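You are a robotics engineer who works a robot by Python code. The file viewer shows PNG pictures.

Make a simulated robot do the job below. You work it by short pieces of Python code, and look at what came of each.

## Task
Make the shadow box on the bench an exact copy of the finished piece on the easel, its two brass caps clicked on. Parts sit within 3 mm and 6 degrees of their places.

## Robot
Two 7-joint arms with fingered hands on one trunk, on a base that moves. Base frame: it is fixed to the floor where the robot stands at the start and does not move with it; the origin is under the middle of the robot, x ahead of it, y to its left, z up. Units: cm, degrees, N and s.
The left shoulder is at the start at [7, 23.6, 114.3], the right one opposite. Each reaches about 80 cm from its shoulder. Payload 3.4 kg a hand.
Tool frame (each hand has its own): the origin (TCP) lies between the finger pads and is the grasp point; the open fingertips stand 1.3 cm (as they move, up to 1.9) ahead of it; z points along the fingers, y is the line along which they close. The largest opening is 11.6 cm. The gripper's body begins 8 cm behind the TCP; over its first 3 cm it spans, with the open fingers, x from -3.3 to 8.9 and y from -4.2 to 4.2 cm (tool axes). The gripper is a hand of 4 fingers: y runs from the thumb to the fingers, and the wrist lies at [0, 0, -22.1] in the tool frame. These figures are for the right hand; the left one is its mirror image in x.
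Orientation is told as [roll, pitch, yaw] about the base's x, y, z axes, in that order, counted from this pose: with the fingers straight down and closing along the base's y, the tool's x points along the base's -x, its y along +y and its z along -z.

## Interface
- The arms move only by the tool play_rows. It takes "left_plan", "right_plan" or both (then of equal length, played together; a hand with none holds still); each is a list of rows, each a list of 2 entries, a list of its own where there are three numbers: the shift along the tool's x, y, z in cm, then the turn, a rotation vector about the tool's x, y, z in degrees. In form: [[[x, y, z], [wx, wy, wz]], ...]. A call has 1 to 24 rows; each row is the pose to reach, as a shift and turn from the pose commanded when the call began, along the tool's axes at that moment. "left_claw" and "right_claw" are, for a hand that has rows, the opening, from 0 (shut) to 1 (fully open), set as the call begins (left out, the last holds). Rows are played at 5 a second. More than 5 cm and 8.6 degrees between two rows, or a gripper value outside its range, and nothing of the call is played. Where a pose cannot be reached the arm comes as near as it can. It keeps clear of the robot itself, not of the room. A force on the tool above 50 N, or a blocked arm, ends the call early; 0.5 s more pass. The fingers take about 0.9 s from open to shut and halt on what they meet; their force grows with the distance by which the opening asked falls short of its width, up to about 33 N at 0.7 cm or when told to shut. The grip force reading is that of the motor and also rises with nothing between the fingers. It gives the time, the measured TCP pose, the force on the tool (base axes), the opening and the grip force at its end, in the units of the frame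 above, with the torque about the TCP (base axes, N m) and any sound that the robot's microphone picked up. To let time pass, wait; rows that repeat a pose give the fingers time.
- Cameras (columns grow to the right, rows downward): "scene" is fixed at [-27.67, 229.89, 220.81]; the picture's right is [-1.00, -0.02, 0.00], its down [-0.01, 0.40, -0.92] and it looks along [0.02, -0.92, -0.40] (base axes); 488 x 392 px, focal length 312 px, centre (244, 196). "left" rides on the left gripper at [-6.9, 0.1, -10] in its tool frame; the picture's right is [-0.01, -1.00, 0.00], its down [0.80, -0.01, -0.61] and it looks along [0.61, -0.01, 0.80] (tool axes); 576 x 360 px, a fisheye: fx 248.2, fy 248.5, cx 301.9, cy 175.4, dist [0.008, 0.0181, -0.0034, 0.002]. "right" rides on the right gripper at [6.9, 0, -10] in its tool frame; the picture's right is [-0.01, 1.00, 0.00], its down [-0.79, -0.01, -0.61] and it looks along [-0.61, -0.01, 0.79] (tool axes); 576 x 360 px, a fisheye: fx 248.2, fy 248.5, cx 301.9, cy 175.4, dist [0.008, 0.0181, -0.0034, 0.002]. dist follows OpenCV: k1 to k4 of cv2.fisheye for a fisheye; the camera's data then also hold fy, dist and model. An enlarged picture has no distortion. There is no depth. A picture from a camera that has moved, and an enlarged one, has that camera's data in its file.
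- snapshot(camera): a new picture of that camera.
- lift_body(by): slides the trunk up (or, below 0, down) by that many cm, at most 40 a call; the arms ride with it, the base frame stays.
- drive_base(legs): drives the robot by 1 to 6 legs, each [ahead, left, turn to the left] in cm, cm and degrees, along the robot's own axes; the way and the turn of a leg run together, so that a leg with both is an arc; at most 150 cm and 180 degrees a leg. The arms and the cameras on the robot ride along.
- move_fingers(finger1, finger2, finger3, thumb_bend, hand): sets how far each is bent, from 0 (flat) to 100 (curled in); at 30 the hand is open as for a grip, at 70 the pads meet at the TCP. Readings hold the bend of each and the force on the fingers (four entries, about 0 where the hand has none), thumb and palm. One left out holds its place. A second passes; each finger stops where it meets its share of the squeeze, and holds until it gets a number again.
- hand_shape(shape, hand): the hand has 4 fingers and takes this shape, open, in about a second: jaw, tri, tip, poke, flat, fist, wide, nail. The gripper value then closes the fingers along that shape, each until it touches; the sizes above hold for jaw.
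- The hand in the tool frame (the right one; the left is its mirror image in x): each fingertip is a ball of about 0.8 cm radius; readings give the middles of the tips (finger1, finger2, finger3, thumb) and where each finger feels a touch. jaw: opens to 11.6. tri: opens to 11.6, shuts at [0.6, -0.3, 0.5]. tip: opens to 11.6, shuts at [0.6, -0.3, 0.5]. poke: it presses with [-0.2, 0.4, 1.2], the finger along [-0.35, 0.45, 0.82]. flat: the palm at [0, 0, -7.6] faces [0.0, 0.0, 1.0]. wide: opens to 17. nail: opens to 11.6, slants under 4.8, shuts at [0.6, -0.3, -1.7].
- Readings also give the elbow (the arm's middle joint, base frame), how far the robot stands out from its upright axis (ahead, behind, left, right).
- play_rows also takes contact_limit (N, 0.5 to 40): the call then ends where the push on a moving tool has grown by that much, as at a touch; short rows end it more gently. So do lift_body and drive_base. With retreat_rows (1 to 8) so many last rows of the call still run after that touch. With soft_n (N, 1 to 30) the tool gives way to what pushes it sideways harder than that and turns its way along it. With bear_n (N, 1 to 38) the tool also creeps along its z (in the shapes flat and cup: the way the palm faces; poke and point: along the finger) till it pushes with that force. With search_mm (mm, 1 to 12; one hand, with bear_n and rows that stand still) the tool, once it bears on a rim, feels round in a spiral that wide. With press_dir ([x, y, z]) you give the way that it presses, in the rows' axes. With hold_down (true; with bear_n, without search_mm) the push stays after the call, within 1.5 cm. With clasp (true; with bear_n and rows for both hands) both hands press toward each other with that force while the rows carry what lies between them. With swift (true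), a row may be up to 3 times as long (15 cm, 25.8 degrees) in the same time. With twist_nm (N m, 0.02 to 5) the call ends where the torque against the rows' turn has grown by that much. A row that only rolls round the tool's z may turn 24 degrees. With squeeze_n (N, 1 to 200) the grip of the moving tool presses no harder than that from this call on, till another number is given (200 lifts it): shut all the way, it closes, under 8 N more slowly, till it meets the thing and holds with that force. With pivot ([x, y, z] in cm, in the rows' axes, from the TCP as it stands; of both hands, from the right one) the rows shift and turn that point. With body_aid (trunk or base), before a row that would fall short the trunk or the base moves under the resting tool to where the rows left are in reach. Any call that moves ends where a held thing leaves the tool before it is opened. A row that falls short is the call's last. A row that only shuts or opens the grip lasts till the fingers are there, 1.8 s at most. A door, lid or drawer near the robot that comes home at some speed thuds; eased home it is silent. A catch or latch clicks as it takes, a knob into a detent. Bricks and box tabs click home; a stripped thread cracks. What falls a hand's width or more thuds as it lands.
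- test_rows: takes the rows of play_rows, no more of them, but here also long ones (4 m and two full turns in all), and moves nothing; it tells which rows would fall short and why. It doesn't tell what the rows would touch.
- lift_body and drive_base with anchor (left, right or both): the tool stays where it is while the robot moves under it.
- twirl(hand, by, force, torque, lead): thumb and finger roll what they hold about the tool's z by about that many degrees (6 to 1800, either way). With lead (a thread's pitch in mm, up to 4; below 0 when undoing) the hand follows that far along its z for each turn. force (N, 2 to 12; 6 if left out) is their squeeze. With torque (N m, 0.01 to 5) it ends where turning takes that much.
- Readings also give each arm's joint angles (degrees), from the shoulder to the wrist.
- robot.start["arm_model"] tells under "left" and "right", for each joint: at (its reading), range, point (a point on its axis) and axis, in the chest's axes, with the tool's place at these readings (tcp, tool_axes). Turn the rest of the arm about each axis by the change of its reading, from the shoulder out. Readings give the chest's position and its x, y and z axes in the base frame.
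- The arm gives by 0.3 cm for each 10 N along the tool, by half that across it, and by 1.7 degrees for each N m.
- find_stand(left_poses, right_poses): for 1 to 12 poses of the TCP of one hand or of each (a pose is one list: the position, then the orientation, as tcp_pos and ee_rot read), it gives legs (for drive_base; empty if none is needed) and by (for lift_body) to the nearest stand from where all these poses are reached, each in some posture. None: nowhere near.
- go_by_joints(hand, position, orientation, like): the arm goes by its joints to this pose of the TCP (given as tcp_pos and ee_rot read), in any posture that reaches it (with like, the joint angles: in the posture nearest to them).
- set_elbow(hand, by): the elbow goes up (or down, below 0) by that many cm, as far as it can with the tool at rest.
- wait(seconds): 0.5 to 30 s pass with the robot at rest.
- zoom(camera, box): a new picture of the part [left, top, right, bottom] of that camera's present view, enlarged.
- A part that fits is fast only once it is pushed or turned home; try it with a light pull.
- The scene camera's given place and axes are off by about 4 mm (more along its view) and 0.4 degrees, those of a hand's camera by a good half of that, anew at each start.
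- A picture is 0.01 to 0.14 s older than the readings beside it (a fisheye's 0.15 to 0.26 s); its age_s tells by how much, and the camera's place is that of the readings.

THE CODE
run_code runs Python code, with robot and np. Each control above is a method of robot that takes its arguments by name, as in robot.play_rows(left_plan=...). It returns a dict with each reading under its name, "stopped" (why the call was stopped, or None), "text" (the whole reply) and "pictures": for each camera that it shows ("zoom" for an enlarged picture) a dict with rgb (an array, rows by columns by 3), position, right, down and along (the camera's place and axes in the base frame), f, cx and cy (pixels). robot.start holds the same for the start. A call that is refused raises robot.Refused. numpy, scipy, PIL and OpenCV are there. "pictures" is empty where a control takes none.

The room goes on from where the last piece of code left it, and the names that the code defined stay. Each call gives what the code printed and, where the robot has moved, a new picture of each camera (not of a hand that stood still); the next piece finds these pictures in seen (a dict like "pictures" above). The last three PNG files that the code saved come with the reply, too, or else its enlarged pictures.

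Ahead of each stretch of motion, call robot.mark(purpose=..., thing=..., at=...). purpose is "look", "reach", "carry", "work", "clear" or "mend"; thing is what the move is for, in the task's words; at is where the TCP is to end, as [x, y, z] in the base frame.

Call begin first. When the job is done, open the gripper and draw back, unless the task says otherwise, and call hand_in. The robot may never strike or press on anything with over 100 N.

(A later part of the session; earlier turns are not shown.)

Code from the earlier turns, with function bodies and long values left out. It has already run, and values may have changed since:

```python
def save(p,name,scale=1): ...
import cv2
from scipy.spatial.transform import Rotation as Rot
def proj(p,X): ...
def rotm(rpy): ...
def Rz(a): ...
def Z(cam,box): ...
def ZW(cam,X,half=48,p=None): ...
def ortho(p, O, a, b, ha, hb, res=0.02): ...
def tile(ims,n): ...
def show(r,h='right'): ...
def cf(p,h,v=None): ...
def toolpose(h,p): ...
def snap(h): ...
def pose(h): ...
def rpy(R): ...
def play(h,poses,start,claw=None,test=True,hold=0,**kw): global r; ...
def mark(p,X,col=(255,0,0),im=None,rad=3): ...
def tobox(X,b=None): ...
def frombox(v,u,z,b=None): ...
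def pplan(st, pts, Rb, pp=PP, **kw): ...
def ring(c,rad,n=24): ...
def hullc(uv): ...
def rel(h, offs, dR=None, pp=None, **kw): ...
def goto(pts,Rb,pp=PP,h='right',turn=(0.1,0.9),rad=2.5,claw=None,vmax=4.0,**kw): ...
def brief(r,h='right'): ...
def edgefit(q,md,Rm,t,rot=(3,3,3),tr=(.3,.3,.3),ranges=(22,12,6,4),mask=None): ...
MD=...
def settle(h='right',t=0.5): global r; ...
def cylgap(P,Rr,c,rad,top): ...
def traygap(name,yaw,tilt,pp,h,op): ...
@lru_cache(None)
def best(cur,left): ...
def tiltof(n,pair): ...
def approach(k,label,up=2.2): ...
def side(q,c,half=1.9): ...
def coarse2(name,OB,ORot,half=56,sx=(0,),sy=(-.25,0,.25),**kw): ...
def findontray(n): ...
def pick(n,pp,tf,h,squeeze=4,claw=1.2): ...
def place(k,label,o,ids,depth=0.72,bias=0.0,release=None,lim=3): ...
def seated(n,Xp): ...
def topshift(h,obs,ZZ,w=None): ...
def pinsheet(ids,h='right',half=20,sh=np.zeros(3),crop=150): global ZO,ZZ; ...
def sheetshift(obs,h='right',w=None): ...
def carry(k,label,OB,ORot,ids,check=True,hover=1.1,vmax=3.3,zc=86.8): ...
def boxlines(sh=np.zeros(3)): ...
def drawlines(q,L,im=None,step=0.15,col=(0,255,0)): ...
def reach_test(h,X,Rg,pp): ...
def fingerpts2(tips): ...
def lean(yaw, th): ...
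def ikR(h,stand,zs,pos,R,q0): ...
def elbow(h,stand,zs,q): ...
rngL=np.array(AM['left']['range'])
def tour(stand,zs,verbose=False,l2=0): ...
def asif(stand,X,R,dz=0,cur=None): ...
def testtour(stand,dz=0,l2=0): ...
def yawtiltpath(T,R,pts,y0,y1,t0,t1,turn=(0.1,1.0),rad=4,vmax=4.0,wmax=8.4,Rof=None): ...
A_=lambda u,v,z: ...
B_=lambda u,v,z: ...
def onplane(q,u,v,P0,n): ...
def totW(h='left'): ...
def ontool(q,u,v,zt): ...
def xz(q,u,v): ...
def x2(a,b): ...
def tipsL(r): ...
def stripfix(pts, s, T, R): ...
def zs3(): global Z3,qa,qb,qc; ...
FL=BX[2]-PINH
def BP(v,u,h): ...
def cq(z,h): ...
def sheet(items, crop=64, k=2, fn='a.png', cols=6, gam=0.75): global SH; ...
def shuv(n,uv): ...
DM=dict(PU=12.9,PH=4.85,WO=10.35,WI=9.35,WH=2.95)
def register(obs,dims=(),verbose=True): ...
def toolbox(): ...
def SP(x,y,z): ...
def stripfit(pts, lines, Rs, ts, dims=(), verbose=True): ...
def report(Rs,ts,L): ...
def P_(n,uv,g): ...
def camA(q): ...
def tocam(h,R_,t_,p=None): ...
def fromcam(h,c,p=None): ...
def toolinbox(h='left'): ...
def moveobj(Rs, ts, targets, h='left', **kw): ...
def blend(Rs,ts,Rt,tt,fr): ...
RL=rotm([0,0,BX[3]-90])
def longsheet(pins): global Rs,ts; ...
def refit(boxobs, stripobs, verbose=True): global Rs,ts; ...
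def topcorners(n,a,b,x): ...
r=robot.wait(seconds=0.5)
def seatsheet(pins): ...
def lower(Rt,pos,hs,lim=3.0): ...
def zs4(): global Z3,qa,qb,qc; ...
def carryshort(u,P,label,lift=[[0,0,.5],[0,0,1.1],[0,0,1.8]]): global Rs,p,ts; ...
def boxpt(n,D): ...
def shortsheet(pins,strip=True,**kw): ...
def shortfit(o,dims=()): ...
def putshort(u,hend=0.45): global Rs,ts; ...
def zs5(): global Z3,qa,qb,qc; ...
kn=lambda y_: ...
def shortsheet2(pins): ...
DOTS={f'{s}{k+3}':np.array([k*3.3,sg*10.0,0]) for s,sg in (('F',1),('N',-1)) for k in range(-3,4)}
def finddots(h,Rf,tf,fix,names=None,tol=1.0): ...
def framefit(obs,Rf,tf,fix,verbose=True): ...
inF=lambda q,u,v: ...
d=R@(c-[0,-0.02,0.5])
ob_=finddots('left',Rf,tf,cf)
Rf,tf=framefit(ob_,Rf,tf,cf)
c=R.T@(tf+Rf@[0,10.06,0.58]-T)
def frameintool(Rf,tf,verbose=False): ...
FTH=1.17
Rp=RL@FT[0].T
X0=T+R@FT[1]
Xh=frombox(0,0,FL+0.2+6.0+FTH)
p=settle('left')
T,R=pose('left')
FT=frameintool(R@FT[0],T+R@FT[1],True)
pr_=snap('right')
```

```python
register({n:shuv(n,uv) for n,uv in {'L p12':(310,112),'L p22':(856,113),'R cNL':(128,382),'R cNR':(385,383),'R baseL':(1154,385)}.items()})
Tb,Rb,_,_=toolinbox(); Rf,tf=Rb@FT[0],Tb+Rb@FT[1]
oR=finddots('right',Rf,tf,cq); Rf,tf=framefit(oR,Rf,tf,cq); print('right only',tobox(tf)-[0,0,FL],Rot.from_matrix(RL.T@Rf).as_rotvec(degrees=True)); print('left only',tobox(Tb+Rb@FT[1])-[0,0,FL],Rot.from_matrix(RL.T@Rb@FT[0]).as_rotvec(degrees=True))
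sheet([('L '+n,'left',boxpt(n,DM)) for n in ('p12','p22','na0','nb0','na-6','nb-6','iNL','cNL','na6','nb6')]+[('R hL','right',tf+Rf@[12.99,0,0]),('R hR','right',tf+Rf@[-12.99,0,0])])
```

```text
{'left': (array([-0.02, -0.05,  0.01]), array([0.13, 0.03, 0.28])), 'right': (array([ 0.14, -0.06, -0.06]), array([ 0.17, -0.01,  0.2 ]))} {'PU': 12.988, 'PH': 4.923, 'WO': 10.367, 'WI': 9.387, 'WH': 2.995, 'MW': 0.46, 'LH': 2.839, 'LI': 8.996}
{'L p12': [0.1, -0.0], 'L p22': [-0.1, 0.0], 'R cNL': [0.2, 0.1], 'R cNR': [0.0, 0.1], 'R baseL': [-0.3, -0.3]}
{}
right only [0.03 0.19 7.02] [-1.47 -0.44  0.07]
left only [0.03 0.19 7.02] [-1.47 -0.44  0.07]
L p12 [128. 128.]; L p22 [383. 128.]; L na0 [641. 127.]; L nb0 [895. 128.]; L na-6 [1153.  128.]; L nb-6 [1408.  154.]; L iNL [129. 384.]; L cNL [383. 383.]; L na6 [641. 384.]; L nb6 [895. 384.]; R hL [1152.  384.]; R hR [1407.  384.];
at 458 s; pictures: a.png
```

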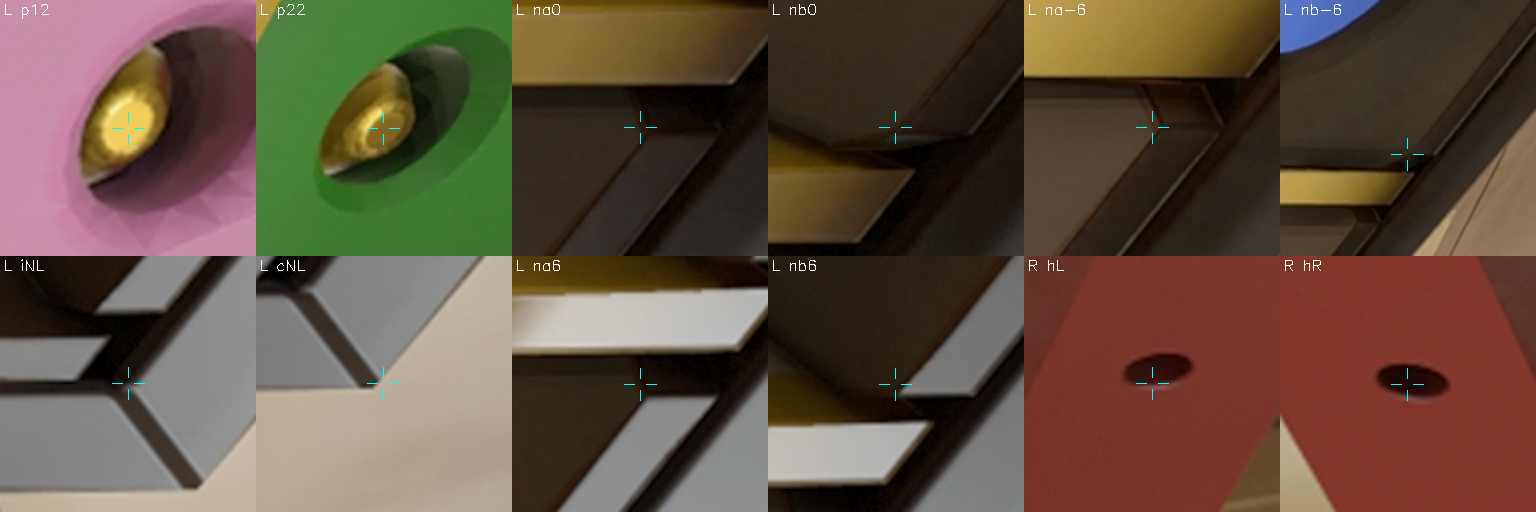

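```python
oBL={n:shuv(n,uv) for n,uv in {'L p12':(128,128),'L p22':(383,128),'L na0':(648,136),'L nb0':(898,136),'L na-6':(1162,127),'L cNL':(377,388),'L na6':(645,397),'L nb6':(898,395)}.items()}
oH={'hL':shuv('R hL',(1158,372)),'hR':shuv('R hR',(1413,382))}
register(oBL)
def finddots(h,Rf,tf,fix,names=None,tol=1.0):
    p=snap(h); out={}
    for n in (names or [k for k in DOTS if k[0]!='h']):
        X=tf+Rf@DOTS[n]; q0=fix(p,h)
        if (X-q0['position'])@q0['along']<1: continue
        u,v=proj(q0,X)[0]
        if not(25<u<565 and 8<v<300): continue
        hf=20 if h=='right' else 30; z=Z(h,[np.clip(u-hf,0,576),np.clip(v-min(hf,v),0,360),np.clip(u+hf,0,576),np.clip(v+min(hf,v),0,360)]); q=fix(z,h)
        c,A,hl=hullc(proj(q,np.array([X+Rf@[.35*np.cos(a),.35*np.sin(a),0] for a in np.linspace(0,6.28,24)])))
        im=cv2.GaussianBlur(z['rgb'],(0,0),0.8).astype(float)+3; g=im[...,1]/im[...,0]
        red=(g<0.66); m=((g>0.68)&(im[...,2]/im[...,1]<0.7)).astype(np.uint8)
        nl,lab,stt,cen=cv2.connectedComponentsWithStats(m); best=None; sc_=z['f']/np.linalg.norm(X-q['position'])
        for k in range(1,nl):
            if 0.6*A<stt[k,4]<1.6*A and np.linalg.norm(cen[k]-c)<tol*sc_:
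                mk=(lab==k).astype(np.uint8); rim=(cv2.dilate(mk,np.ones((11,11),np.uint8))>0)&~(cv2.dilate(mk,np.ones((7,7),np.uint8))>0)
                if red[rim].mean()>0.9 and (best is None or np.linalg.norm(cen[k]-c)<np.linalg.norm(best-c)): best=cen[k]+0.5
        if best is not None: out[h[0]+' '+n]=(h,z,best+proj(q,X)[0]-c)
    return out
DOTS['hL']=np.array([12.99,0,0.]); DOTS['hR']=np.array([-12.99,0,0.])
Tb,Rb,_,_=toolinbox(); Rf,tf=Rb@FT[0],Tb+Rb@FT[1]
def fp(Rf,tf,lab): print(lab,'holes (bottom)',[(tobox(tf+Rf@[s*12.99,0,FTH])-[0,0,FL]).round(2) for s in (1,-1)],'turn',Rot.from_matrix(RL.T@Rf).as_rotvec(degrees=True))
fp(Rf,tf,'left only')
oR=finddots('right',Rf,tf,cq); oR.update(oH); a=framefit(oR,Rf,tf,cq); fp(*a,'right only')
oL=finddots('left',Rf,tf,cq); Rf,tf=framefit({**oR,**oL},*a,cq); fp(Rf,tf,'both'); save(np.zeros((8,8,3),np.uint8),'a.png')
```

```text
{'left': (array([-0.06, -0.  , -0.02]), array([ 0.18, -0.02,  0.37]))} {'PU': 12.988, 'PH': 4.923, 'WO': 10.367, 'WI': 9.387, 'WH': 2.995, 'MW': 0.46, 'LH': 2.839, 'LI': 8.996}
{'L p12': [-0.2, 0.5], 'L p22': [1.3, 0.7], 'L na0': [-0.7, -0.7], 'L nb0': [0.7, -0.8], 'L na-6': [0.2, 0.4], 'L cNL': [0.9, 1.4], 'L na6': [-1.2, -0.9], 'L nb6': [-0.7, -0.5]}
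left only holes (bottom) [array([ 0.01, 13.18,  5.68]), array([ -0.  , -12.8 ,   5.85])] turn [-1.45 -0.39  0.02]
{'r F0': [-1.0, -0.1], 'r F1': [-0.5, -0.2], 'r F3': [0.1, -0.2], 'r F4': [0.0, -0.2], 'r F5': [0.5, -0.1], 'r F6': [0.9, 0.0], 'r N0': [-0.1, 0.1], 'r N1': [-0.1, 0.1], 'r N2': [-0.1, 0.0], 'r N3': [0.1, 0.0], 'r N4': [0.0, 0.1], 'r N5': [-0.0, 0.1], 'r N6': [0.1, 0.1], 'r L0': [0.4, -0.2], 'r L1': [-0.1, 0.2], 'r L2': [-0.0, -1.0], 'r L3': [-1.0, 0.2], 'r R0': [-0.4, -0.1], 'r R1': [0.0, 0.2], 'r R2': [0.1, -1.0], 'r R3': [1.1, -0.0], 'hL': [0.7, 0.6], 'hR': [-0.7, 1.0]}
right only holes (bottom) [array([-0.  , 13.23,  5.68]), array([ -0.02, -12.75,   5.98])] turn [-1.49 -0.67  0.02]
{'r F0': [-2.0, -0.6], 'r F1': [-1.5, -0.7], 'r F3': [-0.9, -0.7], 'r F4': [-1.1, -0.7], 'r F5': [-0.7, -0.6], 'r F6': [-0.5, -0.5], 'r N0': [-0.0, -0.2], 'r N1': [-0.1, -0.1], 'r N2': [-0.1, -0.1], 'r N3': [-0.1, -0.0], 'r N4': [-0.4, 0.1], 'r N5': [-0.6, 0.3], 'r N6': [-0.8, 0.3], 'r L0': [-1.1, -0.6], 'r L1': [-1.6, -0.2], 'r L2': [-1.3, -1.0], 'r L3': [-2.2, 0.4], 'r R0': [-1.4, -0.7], 'r R1': [-0.8, -0.3], 'r R2': [-0.2, -1.4], 'r R3': [1.1, -0.4], 'hL': [-0.7, 0.4], 'hR': [-1.3, 0.5], 'l F1': [-0.4, 4.5], 'l F2': [-0.1, 5.3], 'l F3': [0.1, 4.4], 'l F4': [0.3, 3.1], 'l F5': [0.4, 1.7], 'l F6': [0.5, 0.7], 'l N3': [0.5, 4.5], 'l N4': [-1.9, 3.8], 'l L0': [0.5, -0.9], 'l L1': [-2.1, -0.3]}
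both holes (bottom) [array([ 0.03, 13.21,  5.65]), array([ -0.01, -12.77,   5.97])] turn [-1.47 -0.69  0.08]
at 458 s; pictures: a.png
```

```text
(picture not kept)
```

```python
Rf=RL@Rot.from_rotvec([-1.47,-0.6,0.04],degrees=True).as_matrix(); tf=BP(0.0,0.21,5.81+FTH)+RL@[0,-0.03,0]
moveobj(Rf,tf,blend(Rf,tf,RL@Rot.from_rotvec([0.4,0,0],degrees=True).as_matrix(),BP(0,0,5.25+FTH),[(.7,.4),(1,1)]),contact_limit=3); brief(r,'left'); settle('left'); print(r['left_mean force'],r['left_torque'])
def frameR(Rf,tf):
    oR=finddots('right',Rf,tf,cq); a=framefit(oR,Rf,tf,cq,False); fp(*a,f'right ({len(oR)} dots)'); return a
Rf,tf=frameR(RL,BP(0,0,5.25+FTH))
sheet([('R '+n,'right',boxpt(n,DM)) for n in ('cNL','cNR','baseL','baseR')]+[('R hL','right',tf+Rf@[12.99,0,0]),('R hR','right',tf+Rf@[-12.99,0,0])])
```

```text
t 459.5 ok  F [-0.9, -0.6, -1.4] w 2.41 tips [-1.86, 1.86, 0.43] [-1.8, -1.78, 0.4] bend [63.0, 63.0, 63.0, 62.0] ff [18.2, 17.7, 17.6, 0.1, 18.2] q7 -130.8
[-0.13, -0.46, -1.66] [-0.08, -0.18, -0.02]
right (21 dots) holes (bottom) [array([-0.17, 12.98,  5.4 ]), array([ -0.2 , -13.  ,   5.36])] turn [0.24 0.08 0.07]
R cNL [128. 129.]; R cNR [383. 129.]; R baseL [641. 129.]; R baseR [895. 128.]; R hL [1152.  128.]; R hR [1408.  128.];
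at 460 s; pictures: scene, left, a.png
```

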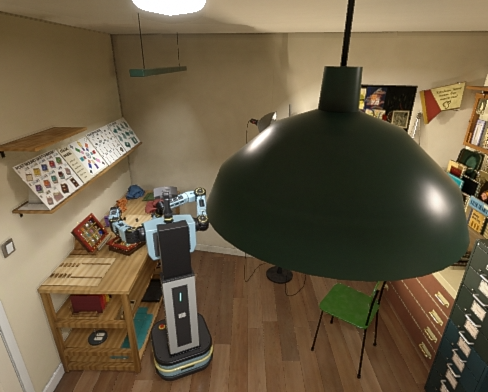

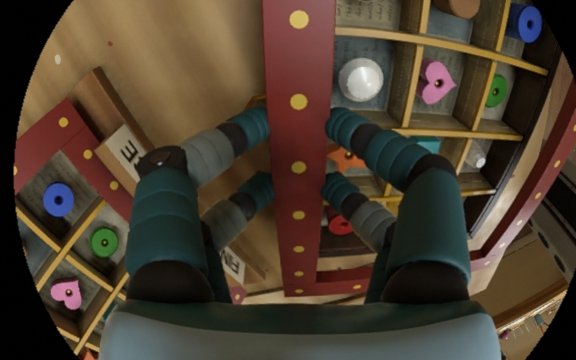

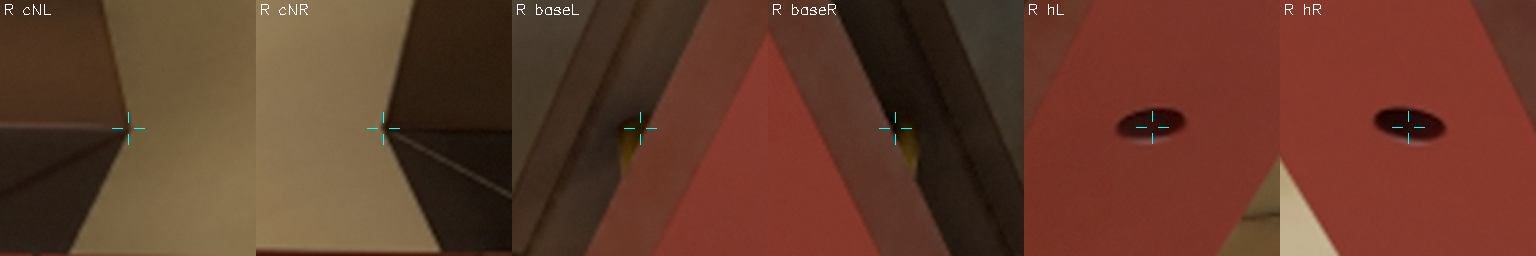

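```python
sheet([('L '+n,'left',boxpt(n,DM)) for n in ('p12','p22','na0','nb0','na-6','cNL','na6','nb6')])
```

```text
L p12 [127. 128.]; L p22 [384. 128.]; L na0 [641. 129.]; L nb0 [895. 128.]; L na-6 [1151.  128.]; L cNL [1409.  129.]; L na6 [129. 384.]; L nb6 [383. 385.];
at 460 s; pictures: a.png
```

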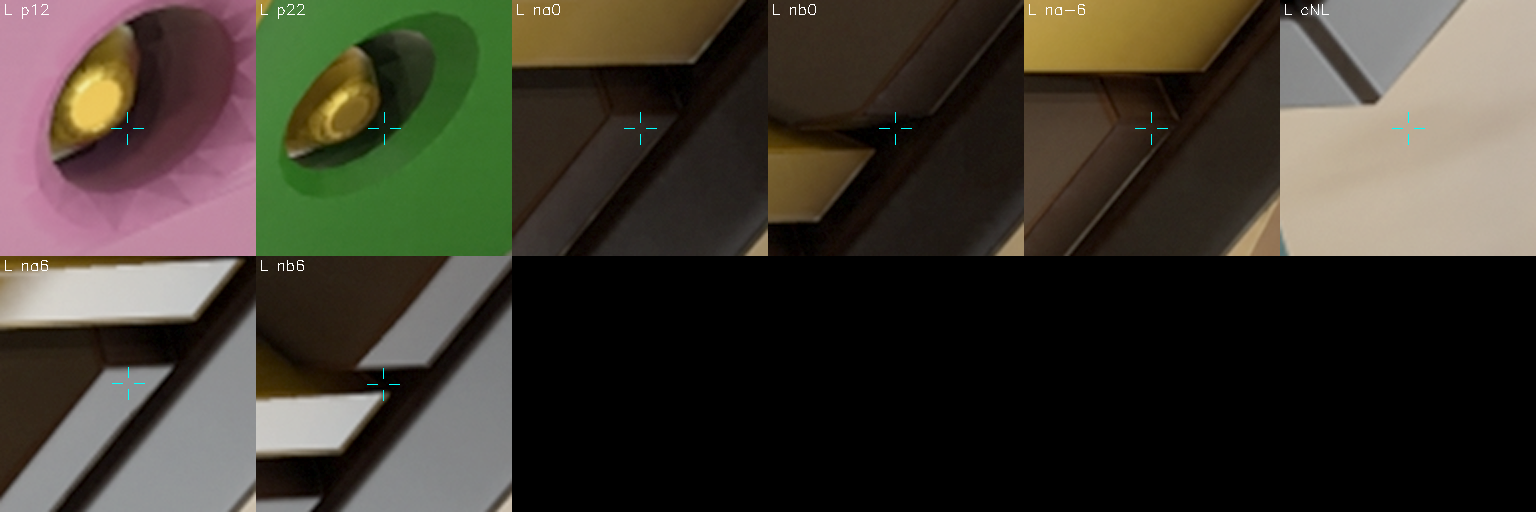

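```python
register({n:shuv(n,uv) for n,uv in {'L p12':(94,106),'L p22':(347,113),'L na0':(610,115),'L nb0':(860,114),'L na-6':(1118,121),'L cNL':(1378,104),'L na6':(105,367),'L nb6':(357,366)}.items()})
oL=finddots('left',Rf,tf,cq); a=framefit(oL,Rf,tf,cq,False); fp(*a,'left'); fp(Rf,tf,'right'); save(np.zeros((8,8,3),np.uint8),'a.png')
```

```text
{'left': (array([-0.04,  0.02, -0.08]), array([0.24, 0.1 , 0.29]))} {'PU': 12.988, 'PH': 4.923, 'WO': 10.367, 'WI': 9.387, 'WH': 2.995, 'MW': 0.46, 'LH': 2.839, 'LI': 8.996}
{'L p12': [-0.1, 0.5], 'L p22': [1.3, 0.5], 'L na0': [-0.5, -0.6], 'L nb0': [0.7, -0.2], 'L na-6': [0.1, -0.1], 'L cNL': [1.5, 1.3], 'L na6': [-1.6, -1.1], 'L nb6': [-1.2, -0.4]}
left holes (bottom) [array([-0.14, 12.94,  5.39]), array([ -0.2 , -13.04,   5.23])] turn [0.31 0.36 0.12]
right holes (bottom) [array([-0.17, 12.98,  5.4 ]), array([ -0.2 , -13.  ,   5.36])] turn [0.24 0.08 0.07]
at 460 s; pictures: a.png
```

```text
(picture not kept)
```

```python
tf=tf+frombox(0,-0.01,0)-frombox(0,0,0)-[0,0,0.03]
moveobj(Rf,tf,blend(Rf,tf,RL@Rot.from_rotvec([0.5,0,0],degrees=True).as_matrix(),BP(0,0,5.1+FTH),[(.8,.5),(1,1)]),contact_limit=3); brief(r,'left')
if not r['stopped']:
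    T,R=pose('left'); play('left',[(T-[0,0,dz],R) for dz in (0.15,0.3,0.5,0.8,1.2,1.6,1.95)],(T,R),contact_limit=3.5,soft_n=3); brief(r,'left')
settle('left'); print(r['left_mean force'],r['left_torque']); Tb,Rb,_,_=toolinbox()
Rf,tf=frameR(RL,Tb+Rb@FT[1]); pr_=snap('right')
save(tile([ZW('right',BP(0,s*12,4),24,pr_)['rgb'][::-1,::-1] for s in (1,-1)]+[ZW('right',BP(-5,0,4),95,pr_)['rgb'][::-1,::-1]],3),'a.png')
```

```text
t 461.0 ok  F [0.2, 0.7, -2.4] w 2.42 tips [-1.86, 1.86, 0.43] [-1.8, -1.78, 0.4] bend [63.0, 63.0, 63.0, 62.0] ff [17.8, 18.6, 18.5, 0.1, 17.9] q7 -132.5
t 462.9 ok  F [0.4, 0.4, -1.1] w 2.43 tips [-1.86, 1.86, 0.43] [-1.8, -1.78, 0.4] bend [63.0, 63.0, 63.0, 62.0] ff [18.1, 18.1, 18.7, 0.1, 18.3] q7 -134.7
[-0.42, 0.25, -1.46] [-0.03, -0.14, 0.01]
right (21 dots) holes (bottom) [array([ 0.08, 13.03,  3.12]), array([  0.07, -12.95,   3.13])] turn [ 0.25 -0.02  0.02]
at 463 s; pictures: scene, left, a.png
```

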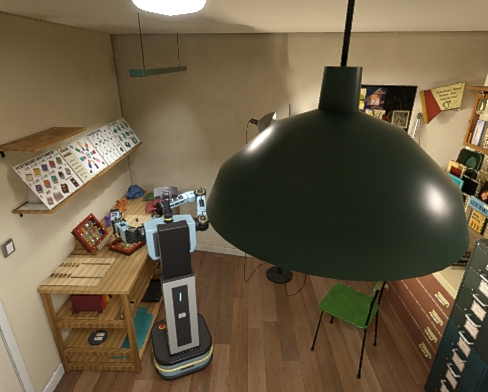

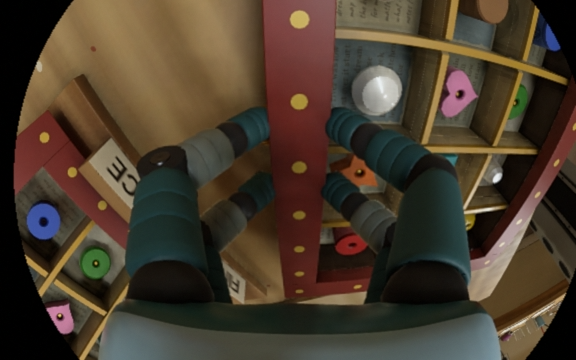

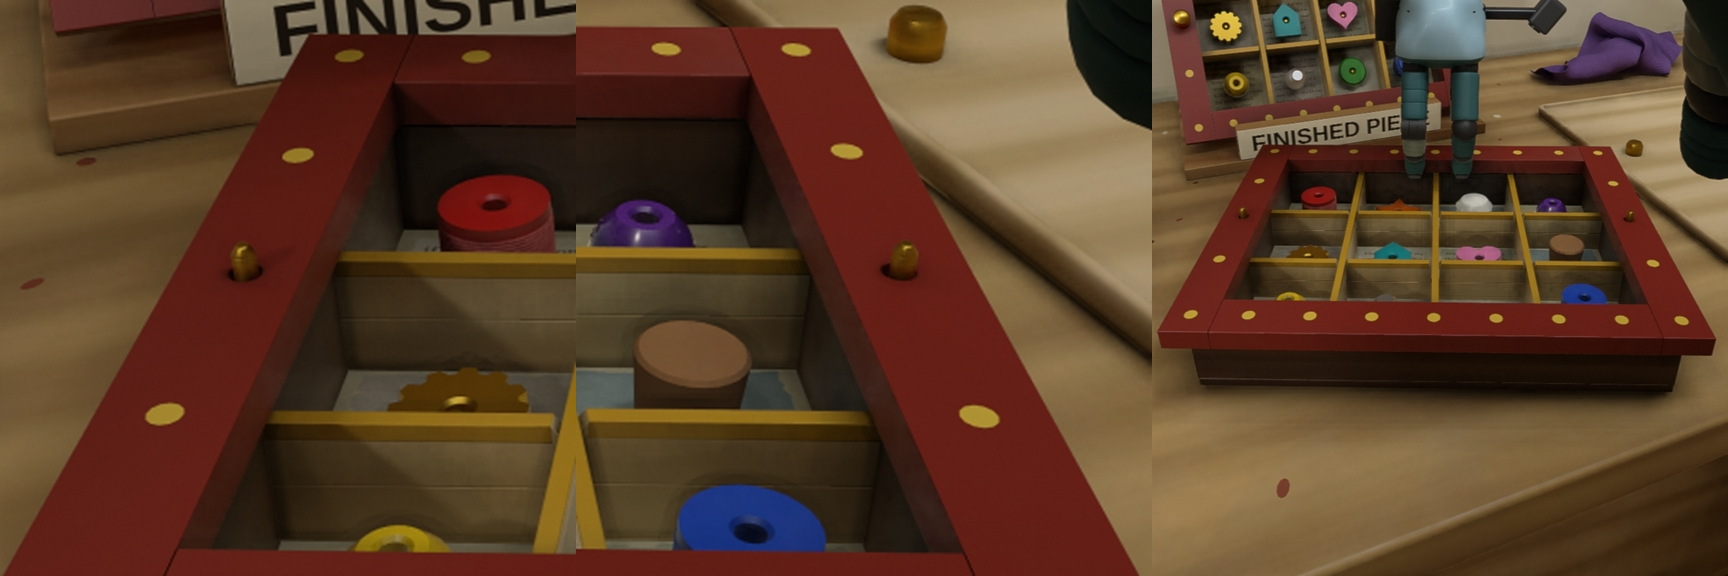

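```python
print(r['t'],r['left_width'],r['left_finger forces'],r['robot x, y, heading'])
Tb,Rb,_,_=toolinbox(); print(tobox(Tb)-[0,0,FL])
Rf,tf=frameR(Rf,tf); save(snap('left'),'a.png',1.5)
```

```text
463.4 2.43 [17.9, 18.0, 18.6, 0.0, 18.2, 0.1] [21.38, 50.17, -66.8]
[10.06  0.01  4.17]
right (21 dots) holes (bottom) [array([ 0.08, 13.03,  3.12]), array([  0.07, -12.95,   3.13])] turn [ 0.25 -0.03  0.01]
at 463 s; pictures: a.png
```

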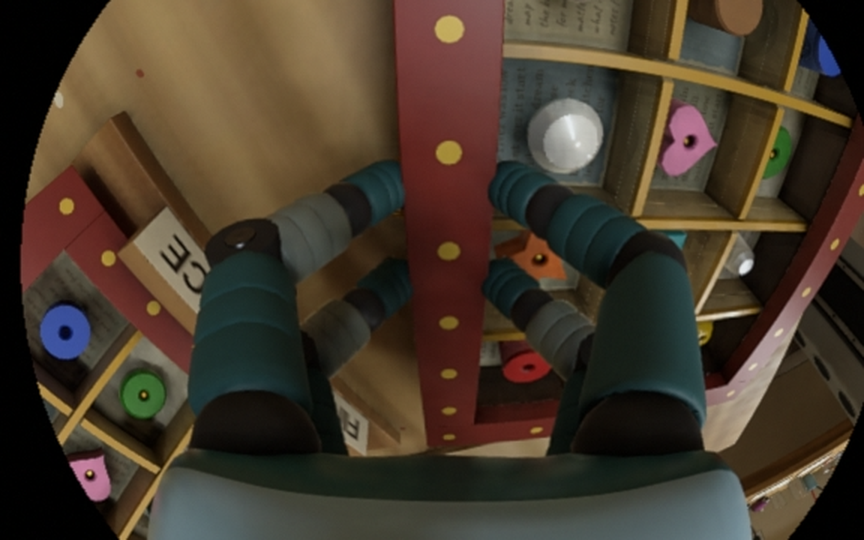

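```python
rel('left',[[0,0,-0.08]]*2,contact_limit=3); brief(r,'left')
robot.mark(purpose='clear',thing='red frame',at=[float(x) for x in pose('left')[0]])
rel('left',[[0,0,0]]*2,claw=3.4/11.6,squeeze_n=10); brief(r,'left'); settle('left'); tipsL(r)
Rf,tf=frameR(Rf,tf); pr_=snap('right')
ZC={'c2':ZW('right',np.array([76.9,-15.5,81.4]),12,pr_),'c1':ZW('right',np.array([56.5,-29.5,81.4]),12,pr_),'e':ZW('right',np.array([97,21.5,94.]),20,pr_)}
save(tile([ZW('right',BP(0,s*12,4),24,pr_)['rgb'][::-1,::-1] for s in (1,-1)]+[ZW('right',BP(-5,0,4),95,pr_)['rgb'][::-1,::-1]]+[ZC[k]['rgb'][::-1,::-1] for k in ZC],3),'a.png')
```

```text
t 464.0 ok  F [-2.3, 2.3, -1.4] w 2.43 tips [-1.86, 1.86, 0.43] [-1.8, -1.78, 0.4] bend [63.0, 63.0, 63.0, 62.0] ff [17.7, 17.7, 19.2, 0.0, 18.4] q7 -135.4
t 465.3 ok  F [0.5, -0.2, 0.4] w 3.36 tips [-1.94, 2.39, 0.46] [-1.93, -2.52, 0.48] bend [59.0, 59.0, 59.0, 58.0] ff [0.1, 0.2, 0.1, 0.0, 0.0] q7 -135.1
   tips [[-1.94, 2.39, 0.46], [1.92, 2.51, 0.45], [1.97, -2.56, 0.4], [-1.93, -2.52, 0.48]] ff [0.0, 0.1, 0.1, 0.0, 0.0] F [0.2, -0.5, 0.5]
right (21 dots) holes (bottom) [array([ 0.08, 13.  ,  3.03]), array([  0.07, -12.98,   3.04])] turn [ 0.02 -0.01  0.01]
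at 466 s; pictures: scene, left, a.png
```

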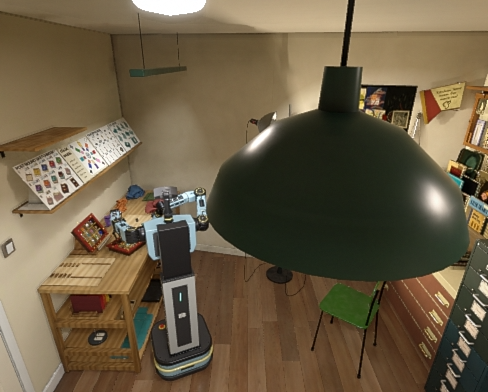

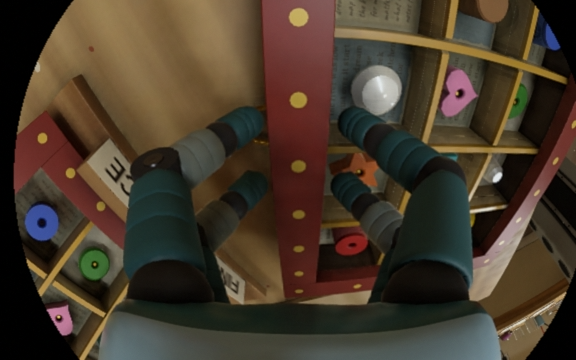

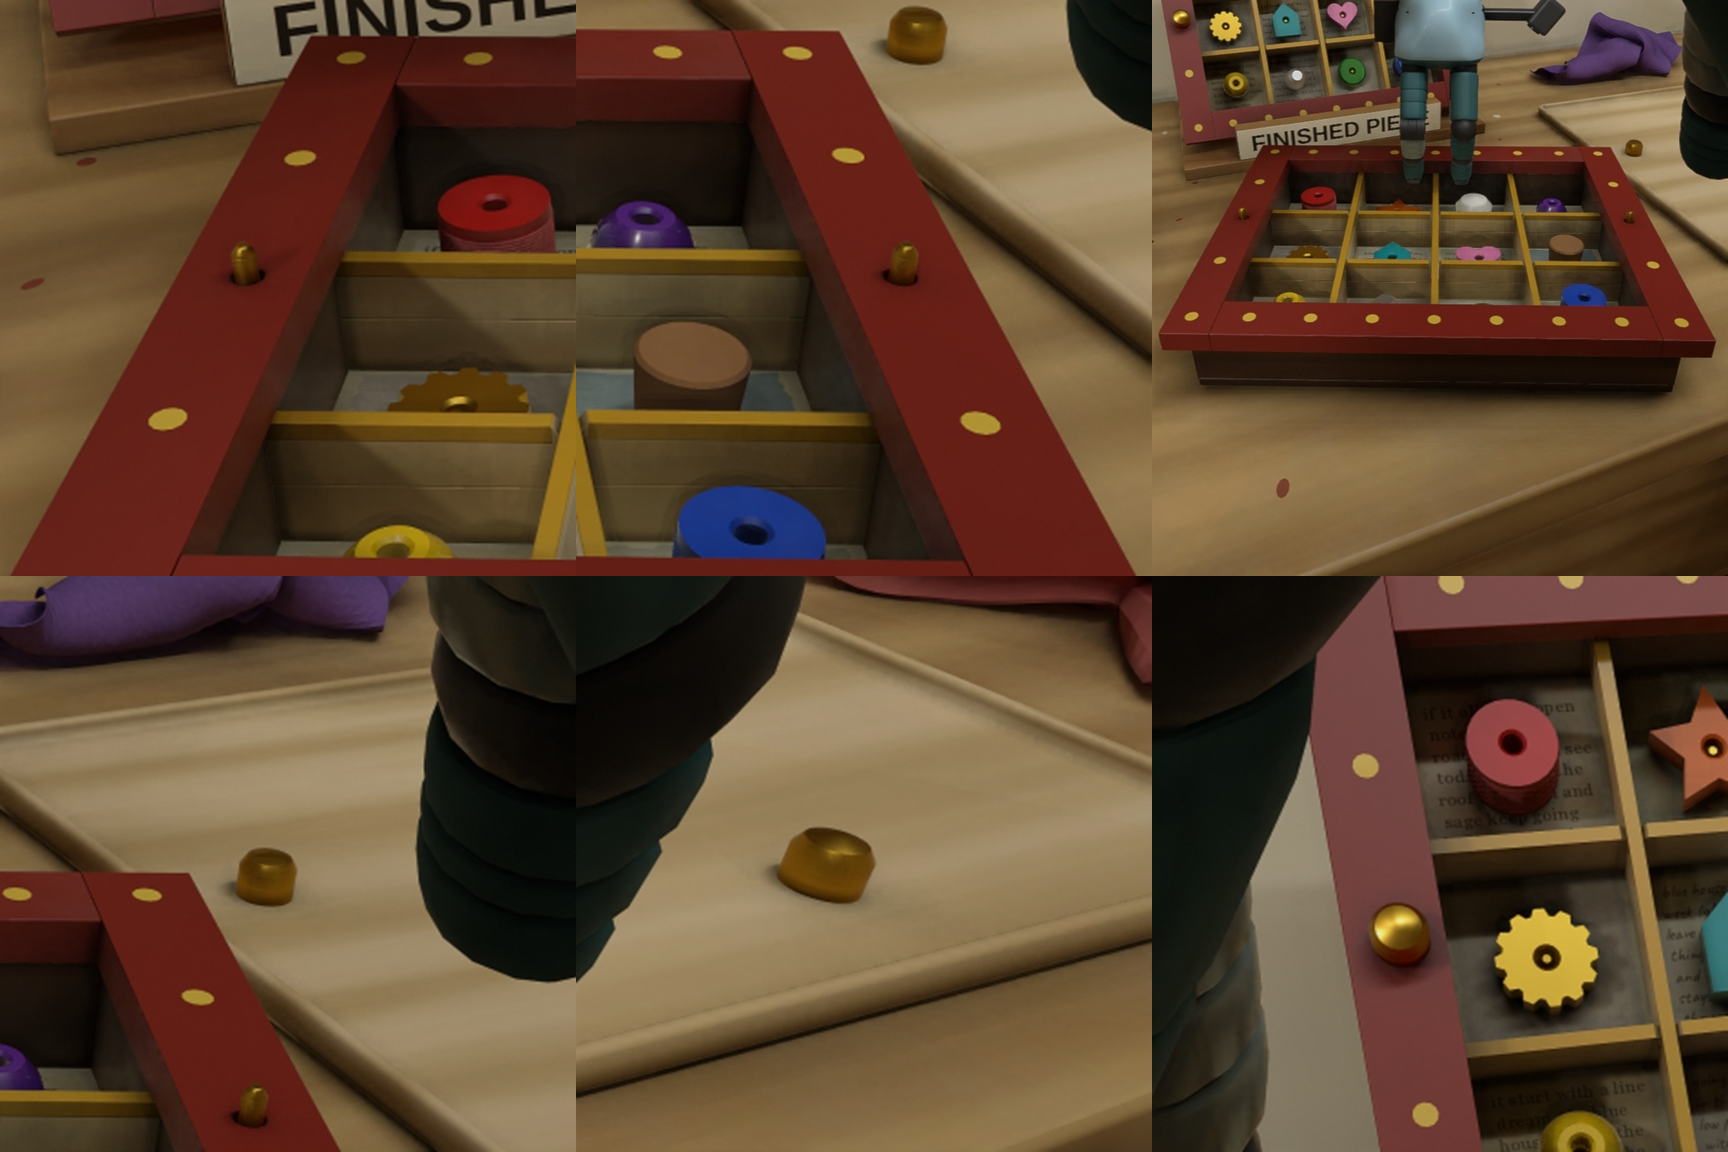

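```python
ims=[]
for k,X in (('c2',np.array([76.9,-15.5,80.7])),('c1',np.array([56.5,-29.5,80.7]))):
    q=cq(ZC[k],'right'); d_=X-q['position']; d_[2]=0; d_/=np.linalg.norm(d_); sd=np.array([d_[1],-d_[0],0])
    im=ortho(q,X+[0,0,0.6],sd,[0,0,-1],1.6,1.6,res=0.005)
    for g in np.arange(-1.5,1.6,0.5):
        x_=int((g+1.6)/0.005); cv2.line(im,(x_,0),(x_,640),(0,255,255) if g==0 else (80,80,80),1)
    for g in np.arange(-0.5,2.1,0.5):
        y_=int((2.2-g)/0.005); cv2.line(im,(0,y_),(640,y_),(0,255,255) if g==0 else (80,80,80),1); cv2.putText(im,str(g),(2,y_-2),0,0.4,(255,255,255),1)
    ims.append(im); v_=X-q['position']; print(k,'elevation',np.degrees(np.arctan2(-v_[2],np.linalg.norm(v_[:2]))),sd)
save(tile(ims,2),'a.png')
```

```text
c2 elevation 24.858392724871624 [-0.67 -0.75  0.  ]
c1 elevation 25.1283028362061 [-0.91 -0.41  0.  ]
at 466 s; pictures: a.png
```

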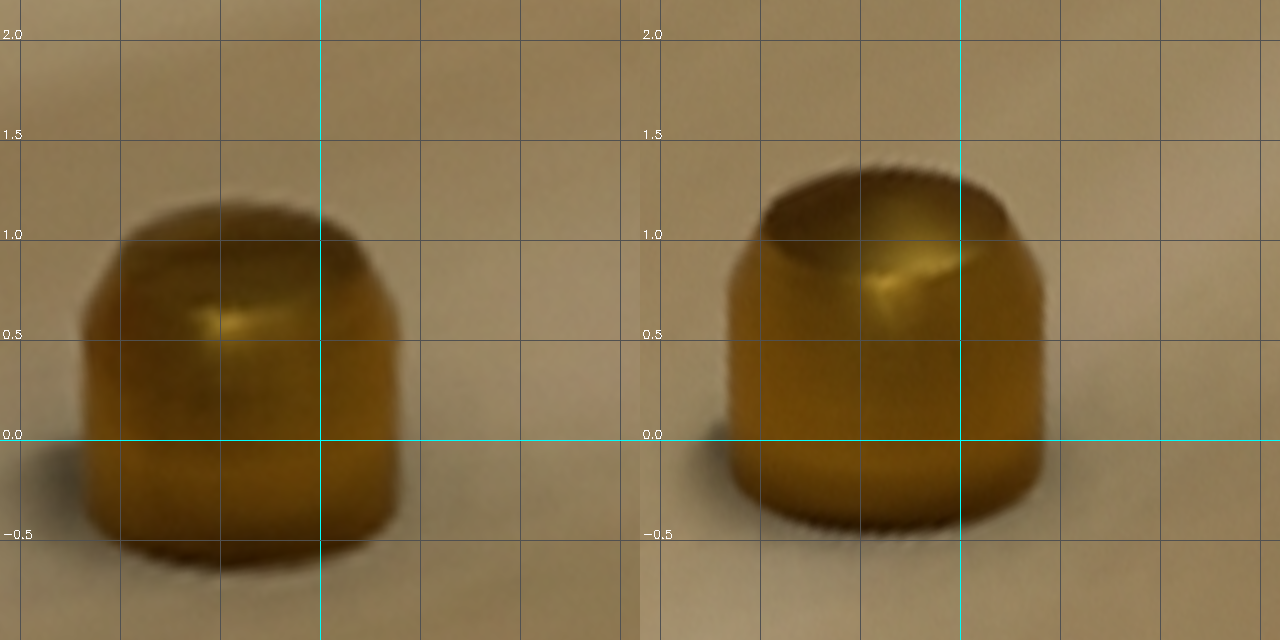

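```python
def oriL(yaw,tilt): return rotm([0,0,yaw])@Rot.from_euler('y',tilt,degrees=True).as_matrix()
PN=np.array([-1.9,0,0.45]); Rx_=oriL(-22.8,30); print('tool z',Rx_[:,2],'camera',Rx_@(np.array([-6.9,0,-10])-PN),'idle pair',Rx_@[3.8,0,0])
q=cq(ZC['c2'],'right'); c2=onplane(q,*proj(q,np.array([76.9,-15.5,80.7])+np.array([-.67,-.75,0])*-0.39+[0,0,-0.29])[0],np.array([0,0,80.6]),np.array([0,0,1.]))
q=cq(ZC['c1'],'right'); c1=onplane(q,*proj(q,np.array([56.5,-29.5,80.7])+np.array([-.91,-.41,0])*-0.37+[0,0,-0.1])[0],np.array([0,0,80.6]),np.array([0,0,1.])); print(c1,c2)
pR,pL=BP(0,-13,5.2),BP(0,13,5.2); q0=np.array(r['left_joint angles'])
for hd,x in ((-66.8,20.6),(-50,19.5),(-35,19.5)):
  for y in (18,10,2,-6):
    row=[]
    for nm,X,yws in (('c2',c2+[0,0,1],(-22.8,-60,-100,20,60)),('pL',pL,(-22.8,)),('c1',c1+[0,0,1],(-22.8,-60,-100,20)),('pR',pR,(-22.8,))):
        ok=[]
        for yw in yws:
            Rg=oriL(yw,30); q_,e=ikR('left',(x,y,hd),114.1,X-Rg@PN,Rg,np.array([85,60,-95,85,-90,85,-20.])); mg=np.minimum(q_-rngL[:,0],rngL[:,1]-q_)
            if e<0.05 and mg.min()>5: ok.append((yw,int(mg.min())))
        row.append((nm,ok))
    print(hd,y,row)
```

```text
tool z [-0.46  0.19 -0.87] camera [ 8.81 -3.7   6.55] idle pair [-3.03  1.28  1.9 ]
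[ 56.84 -29.35  80.6 ] [ 76.86 -14.94  80.6 ]
-66.8 18 [('c2', [(-100, 13), (20, 34), (60, 53)]), ('pL', [(-22.8, 17)]), ('c1', [(20, 45)]), ('pR', [(-22.8, 28)])]
-66.8 10 [('c2', [(-22.8, 17), (-60, 11), (-100, 14), (20, 39), (60, 47)]), ('pL', [(-22.8, 14)]), ('c1', [(-22.8, 26), (-60, 12), (-100, 9), (20, 52)]), ('pR', [(-22.8, 21)])]
-66.8 2 [('c2', [(-22.8, 21), (-60, 14), (-100, 14), (20, 40), (60, 40)]), ('pL', [(-22.8, 6)]), ('c1', [(-22.8, 32), (-60, 17), (-100, 11), (20, 38)]), ('pR', [(-22.8, 12)])]
-66.8 -6 [('c2', [(-22.8, 23), (-60, 16), (-100, 15), (20, 38), (60, 31)]), ('pL', []), ('c1', [(-22.8, 35), (-60, 21), (-100, 13), (20, 22)]), ('pR', [(-22.8, 7)])]
-50 18 [('c2', [(60, 51)]), ('pL', [(-22.8, 14)]), ('c1', []), ('pR', [(-22.8, 21)])]
-50 10 [('c2', [(-100, 14), (20, 28), (60, 56)]), ('pL', [(-22.8, 13)]), ('c1', [(20, 41)]), ('pR', [(-22.8, 23)])]
-50 2 [('c2', [(-22.8, 13), (-60, 9), (-100, 15), (20, 32), (60, 53)]), ('pL', [(-22.8, 12)]), ('c1', [(-22.8, 23), (-60, 10), (-100, 9), (20, 47)]), ('pR', [(-22.8, 23)])]
-50 -6 [('c2', [(-22.8, 16), (-60, 12), (-100, 15), (20, 34), (60, 47)]), ('pL', [(-22.8, 14)]), ('c1', [(-22.8, 27), (-60, 14), (-100, 10), (20, 40)]), ('pR', [(-22.8, 17)])]
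-35 18 [('c2', []), ('pL', [(-22.8, 11)]), ('c1', []), ('pR', [(-22.8, 15)])]
-35 10 [('c2', [(60, 45)]), ('pL', [(-22.8, 11)]), ('c1', []), ('pR', [(-22.8, 18)])]
-35 2 [('c2', [(-100, 15), (20, 23), (60, 50)]), ('pL', [(-22.8, 10)]), ('c1', [(20, 32)]), ('pR', [(-22.8, 19)])]
-35 -6 [('c2', [(-22.8, 10), (-60, 9), (-100, 16), (20, 26), (60, 51)]), ('pL', [(-22.8, 9)]), ('c1', [(-22.8, 20), (-60, 9), (-100, 9), (20, 43)]), ('pR', [(-22.8, 18)])]
at 466 s; pictures: none, as the robot has not moved
```

```python
CUR=(21.38,50.17,-66.8); DV=np.array([-1.4,-38.0,0])
Rg=oriL(0,30); Xh=c1+[0,0,9.5]-DV
robot.mark(purpose='reach',thing='first brass cap',at=[float(x) for x in c1+[0,0,0.95]-Rg@PN])
T,R=pose('left'); P0_=T+R@PN; st=(T,R)
ps=pplan(st,[P0_+[0,0,5.5],Xh],Rg,pp=PN,turn=(0.17,1.0),rad=3.0,wmax=8.4); print(len(ps),Xh)
play('left',ps[:5],st); brief(r,'left'); play('left',ps[5:],ps[4],claw=2.5/11.6,squeeze_n=10); show(r,'left'); print(r['left_elbow'],r['stands out'])
p=snap('left'); save(p,'a.png',1.5)
```

```text
19 [58.24  8.65 90.1 ]
t 467.6 ok  F [-0.8, -0.5, 0.6] w 3.29 tips [-1.94, 2.39, 0.46] [-1.93, -2.52, 0.48] bend [58.0, 58.0, 59.0, 58.0] ff [0.0, 0.0, 0.0, 0.1, 0.1] q7 -123.1
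t 471.6 stopped None tcp [56.68, 8.71, 91.19] [-0.4, 29.7, -0.2] F [0.3, 0.0, -0.6] Tq [-0.01, 0.02, -0.01] w 2.44 grip 0.1
  tips [[-2.01, 2.04, 0.55], [1.89, 2.04, 0.49], [1.87, -2.11, 0.5], [-1.94, -2.1, 0.49]] bend [61.0, 61.0, 61.0, 62.0] ff [0.1, 0.0, 0.1, 0.0, 0.0, 0.1] q [76.3, 42.5, -76.4, 75.7, -71.7, 86.8, 8.3]
  >> left joints allow a turn about the tool's z of: [180.0, -170.0]
[69.26, 39.58, 110.02] [61.6, 26.3, 47.1, 34.9]
at 472 s; pictures: scene, left, a.png
```

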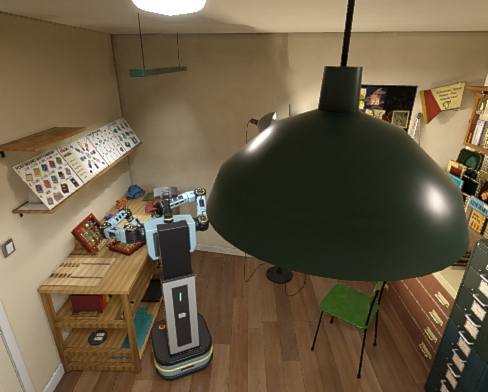

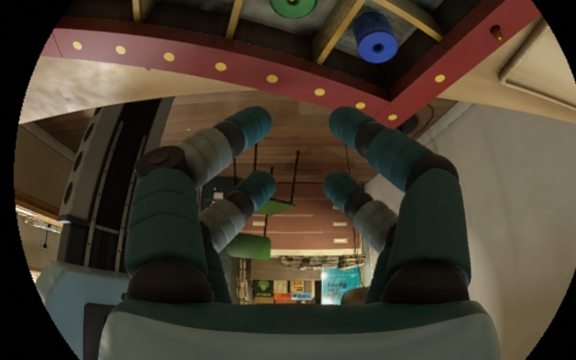

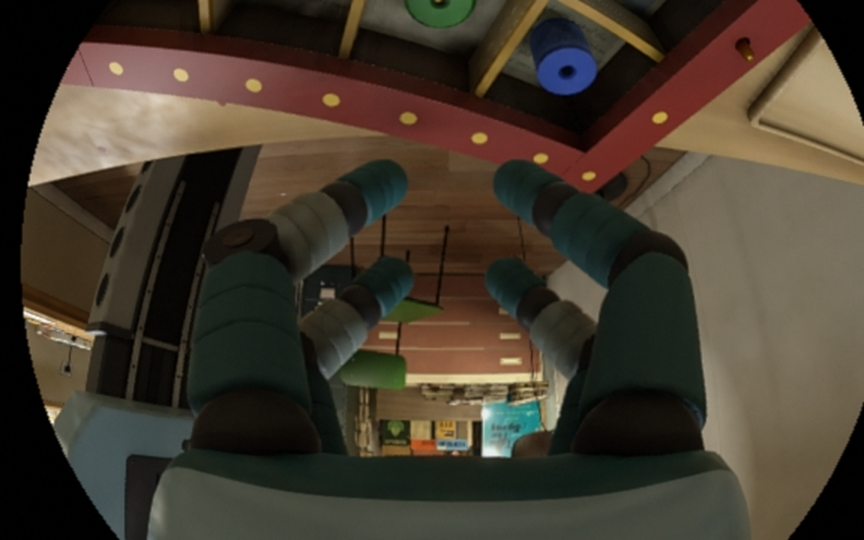

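```python
leg=Rz(-CUR[2])@DV; print(leg)
r=robot.drive_base(legs=[[float(leg[0]),float(leg[1]),0.0]]); show(r,'left'); print(r['robot x, y, heading']); CUR=tuple(r['robot x, y, heading'])
p=settle('left'); T,R=toolpose('left',p); print(T+R@PN)
MD['cap']={'prof':[(0.8,0),(0.8,0.82),(0.6,1.2)],'rings':[(0.6,1.2)]}
def capfit(Rm,t,fix=cf,half=30,shifts=((0,0,0),),**kw):
    p=snap('left'); q=fix(ZW('left',t+Rm@[0,0,0.6],half,p),'left'); bst=None; k=dict(rot=(.3,.3,.1),tr=(.4,.4,.15),ranges=(30,16,8,5,3)); k.update(kw)
    for s in shifts:
        a=edgefit(q,MD['cap'],Rm,t+np.array(s),**k)
        if bst is None or a[3]>bst[3]: bst=a
    return bst
a=capfit(np.eye(3),c1+[0,0,.25],shifts=[(dx,dy,0) for dx in (-.4,0,.4) for dy in (-.3,0,.3)]); print(a[1],a[3]); save(a[2],'a.png')
```

```text
[ 34.38 -16.26   0.  ]
t 474.0 stopped None tcp [54.2, -30.18, 91.1] [0.2, 29.5, -0.4] F [0.3, -0.7, 0.7] Tq [0.0, 0.05, -0.03] w 2.44 grip 0.1
  tips [[-2.01, 2.04, 0.55], [1.89, 2.04, 0.49], [1.87, -2.11, 0.5], [-1.94, -2.1, 0.49]] bend [61.0, 61.0, 61.0, 62.0] ff [0.0, 0.0, 0.0, 0.1, 0.1, 0.0] q [76.4, 42.6, -76.4, 76.0, -71.6, 87.0, 8.6]
[19.39, 11.56, -67.6]
[ 55.54 -30.15  90.05]
[ 57.09 -30.01  80.98] 0.8110236220472441
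at 475 s; pictures: scene, right, left, a.png
```

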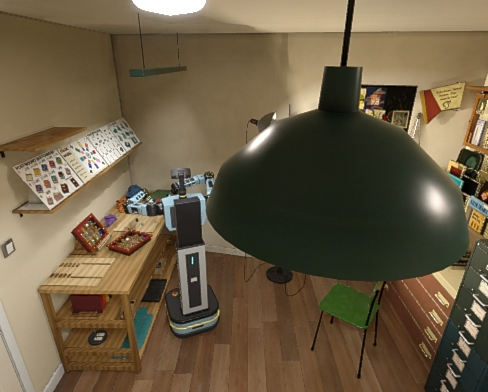

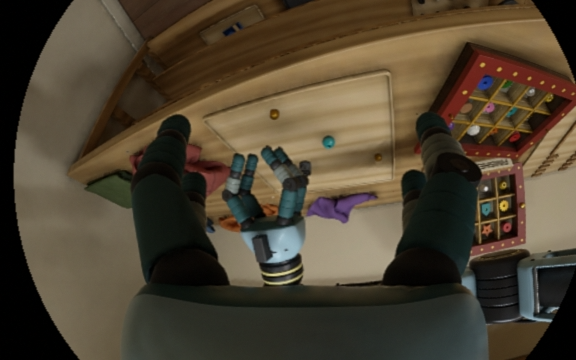

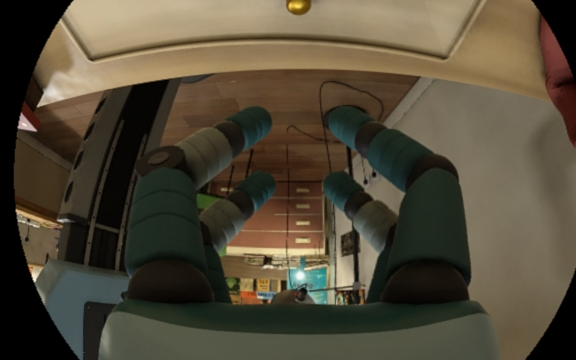

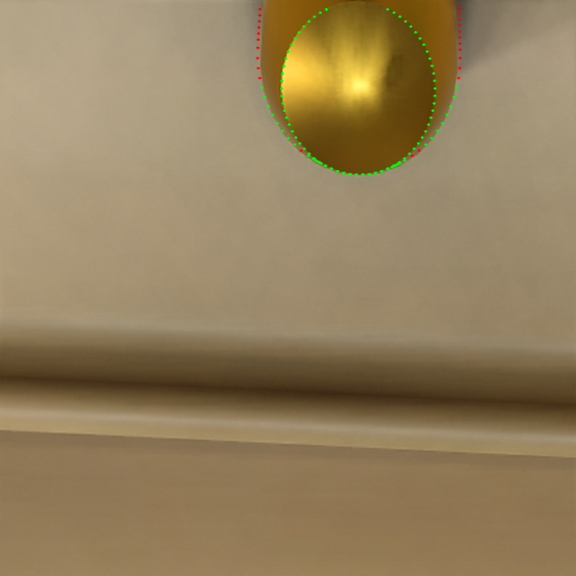

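```python
C1=a[1].copy(); Rg=oriL(0,30)
goto([C1+[0,0,4.5],C1+[0,0,2.6]],Rg,pp=PN,h='left',turn=(0,1),rad=2.5,vmax=2.6); brief(r,'left'); p=settle('left'); T,R=toolpose('left',p)
a=capfit(np.eye(3),C1,shifts=[(dx,dy,0) for dx in (-.25,0,.25) for dy in (-.15,.15)],half=36,ranges=(24,12,6,4,3)); print(a[1],a[3],'pinch - cap',T+R@PN-a[1],rpy(R))
pr_=snap('right'); zr_=ZW('right',a[1]+[0,0,1.2],16,pr_); q=cf(zr_,'right')
im=mark(q,np.vstack([ring(a[1],0.8,24),ring(a[1]+[0,0,1.2],0.6,24)]),rad=1); im=mark(q,np.array([T+R@np.array(t_) for t_ in r['left_fingertips']]),col=(0,255,255),im=im,rad=3)
save(tile([a[2],im],2),'a.png'); C1=a[1].copy()
```

```text
t 476.3 ok  F [0.5, 0.2, -0.1] w 2.44 tips [-2.01, 2.04, 0.55] [-1.94, -2.1, 0.49] bend [61.0, 61.0, 61.0, 62.0] ff [0.1, 0.0, 0.1, 0.1, 0.1] q7 1.5
[ 57.06 -29.81  80.69] 0.8275862068965517 pinch - cap [ 0.05 -0.01  2.79] [-0.23 29.97 -0.13]
at 477 s; pictures: scene, left, a.png
```

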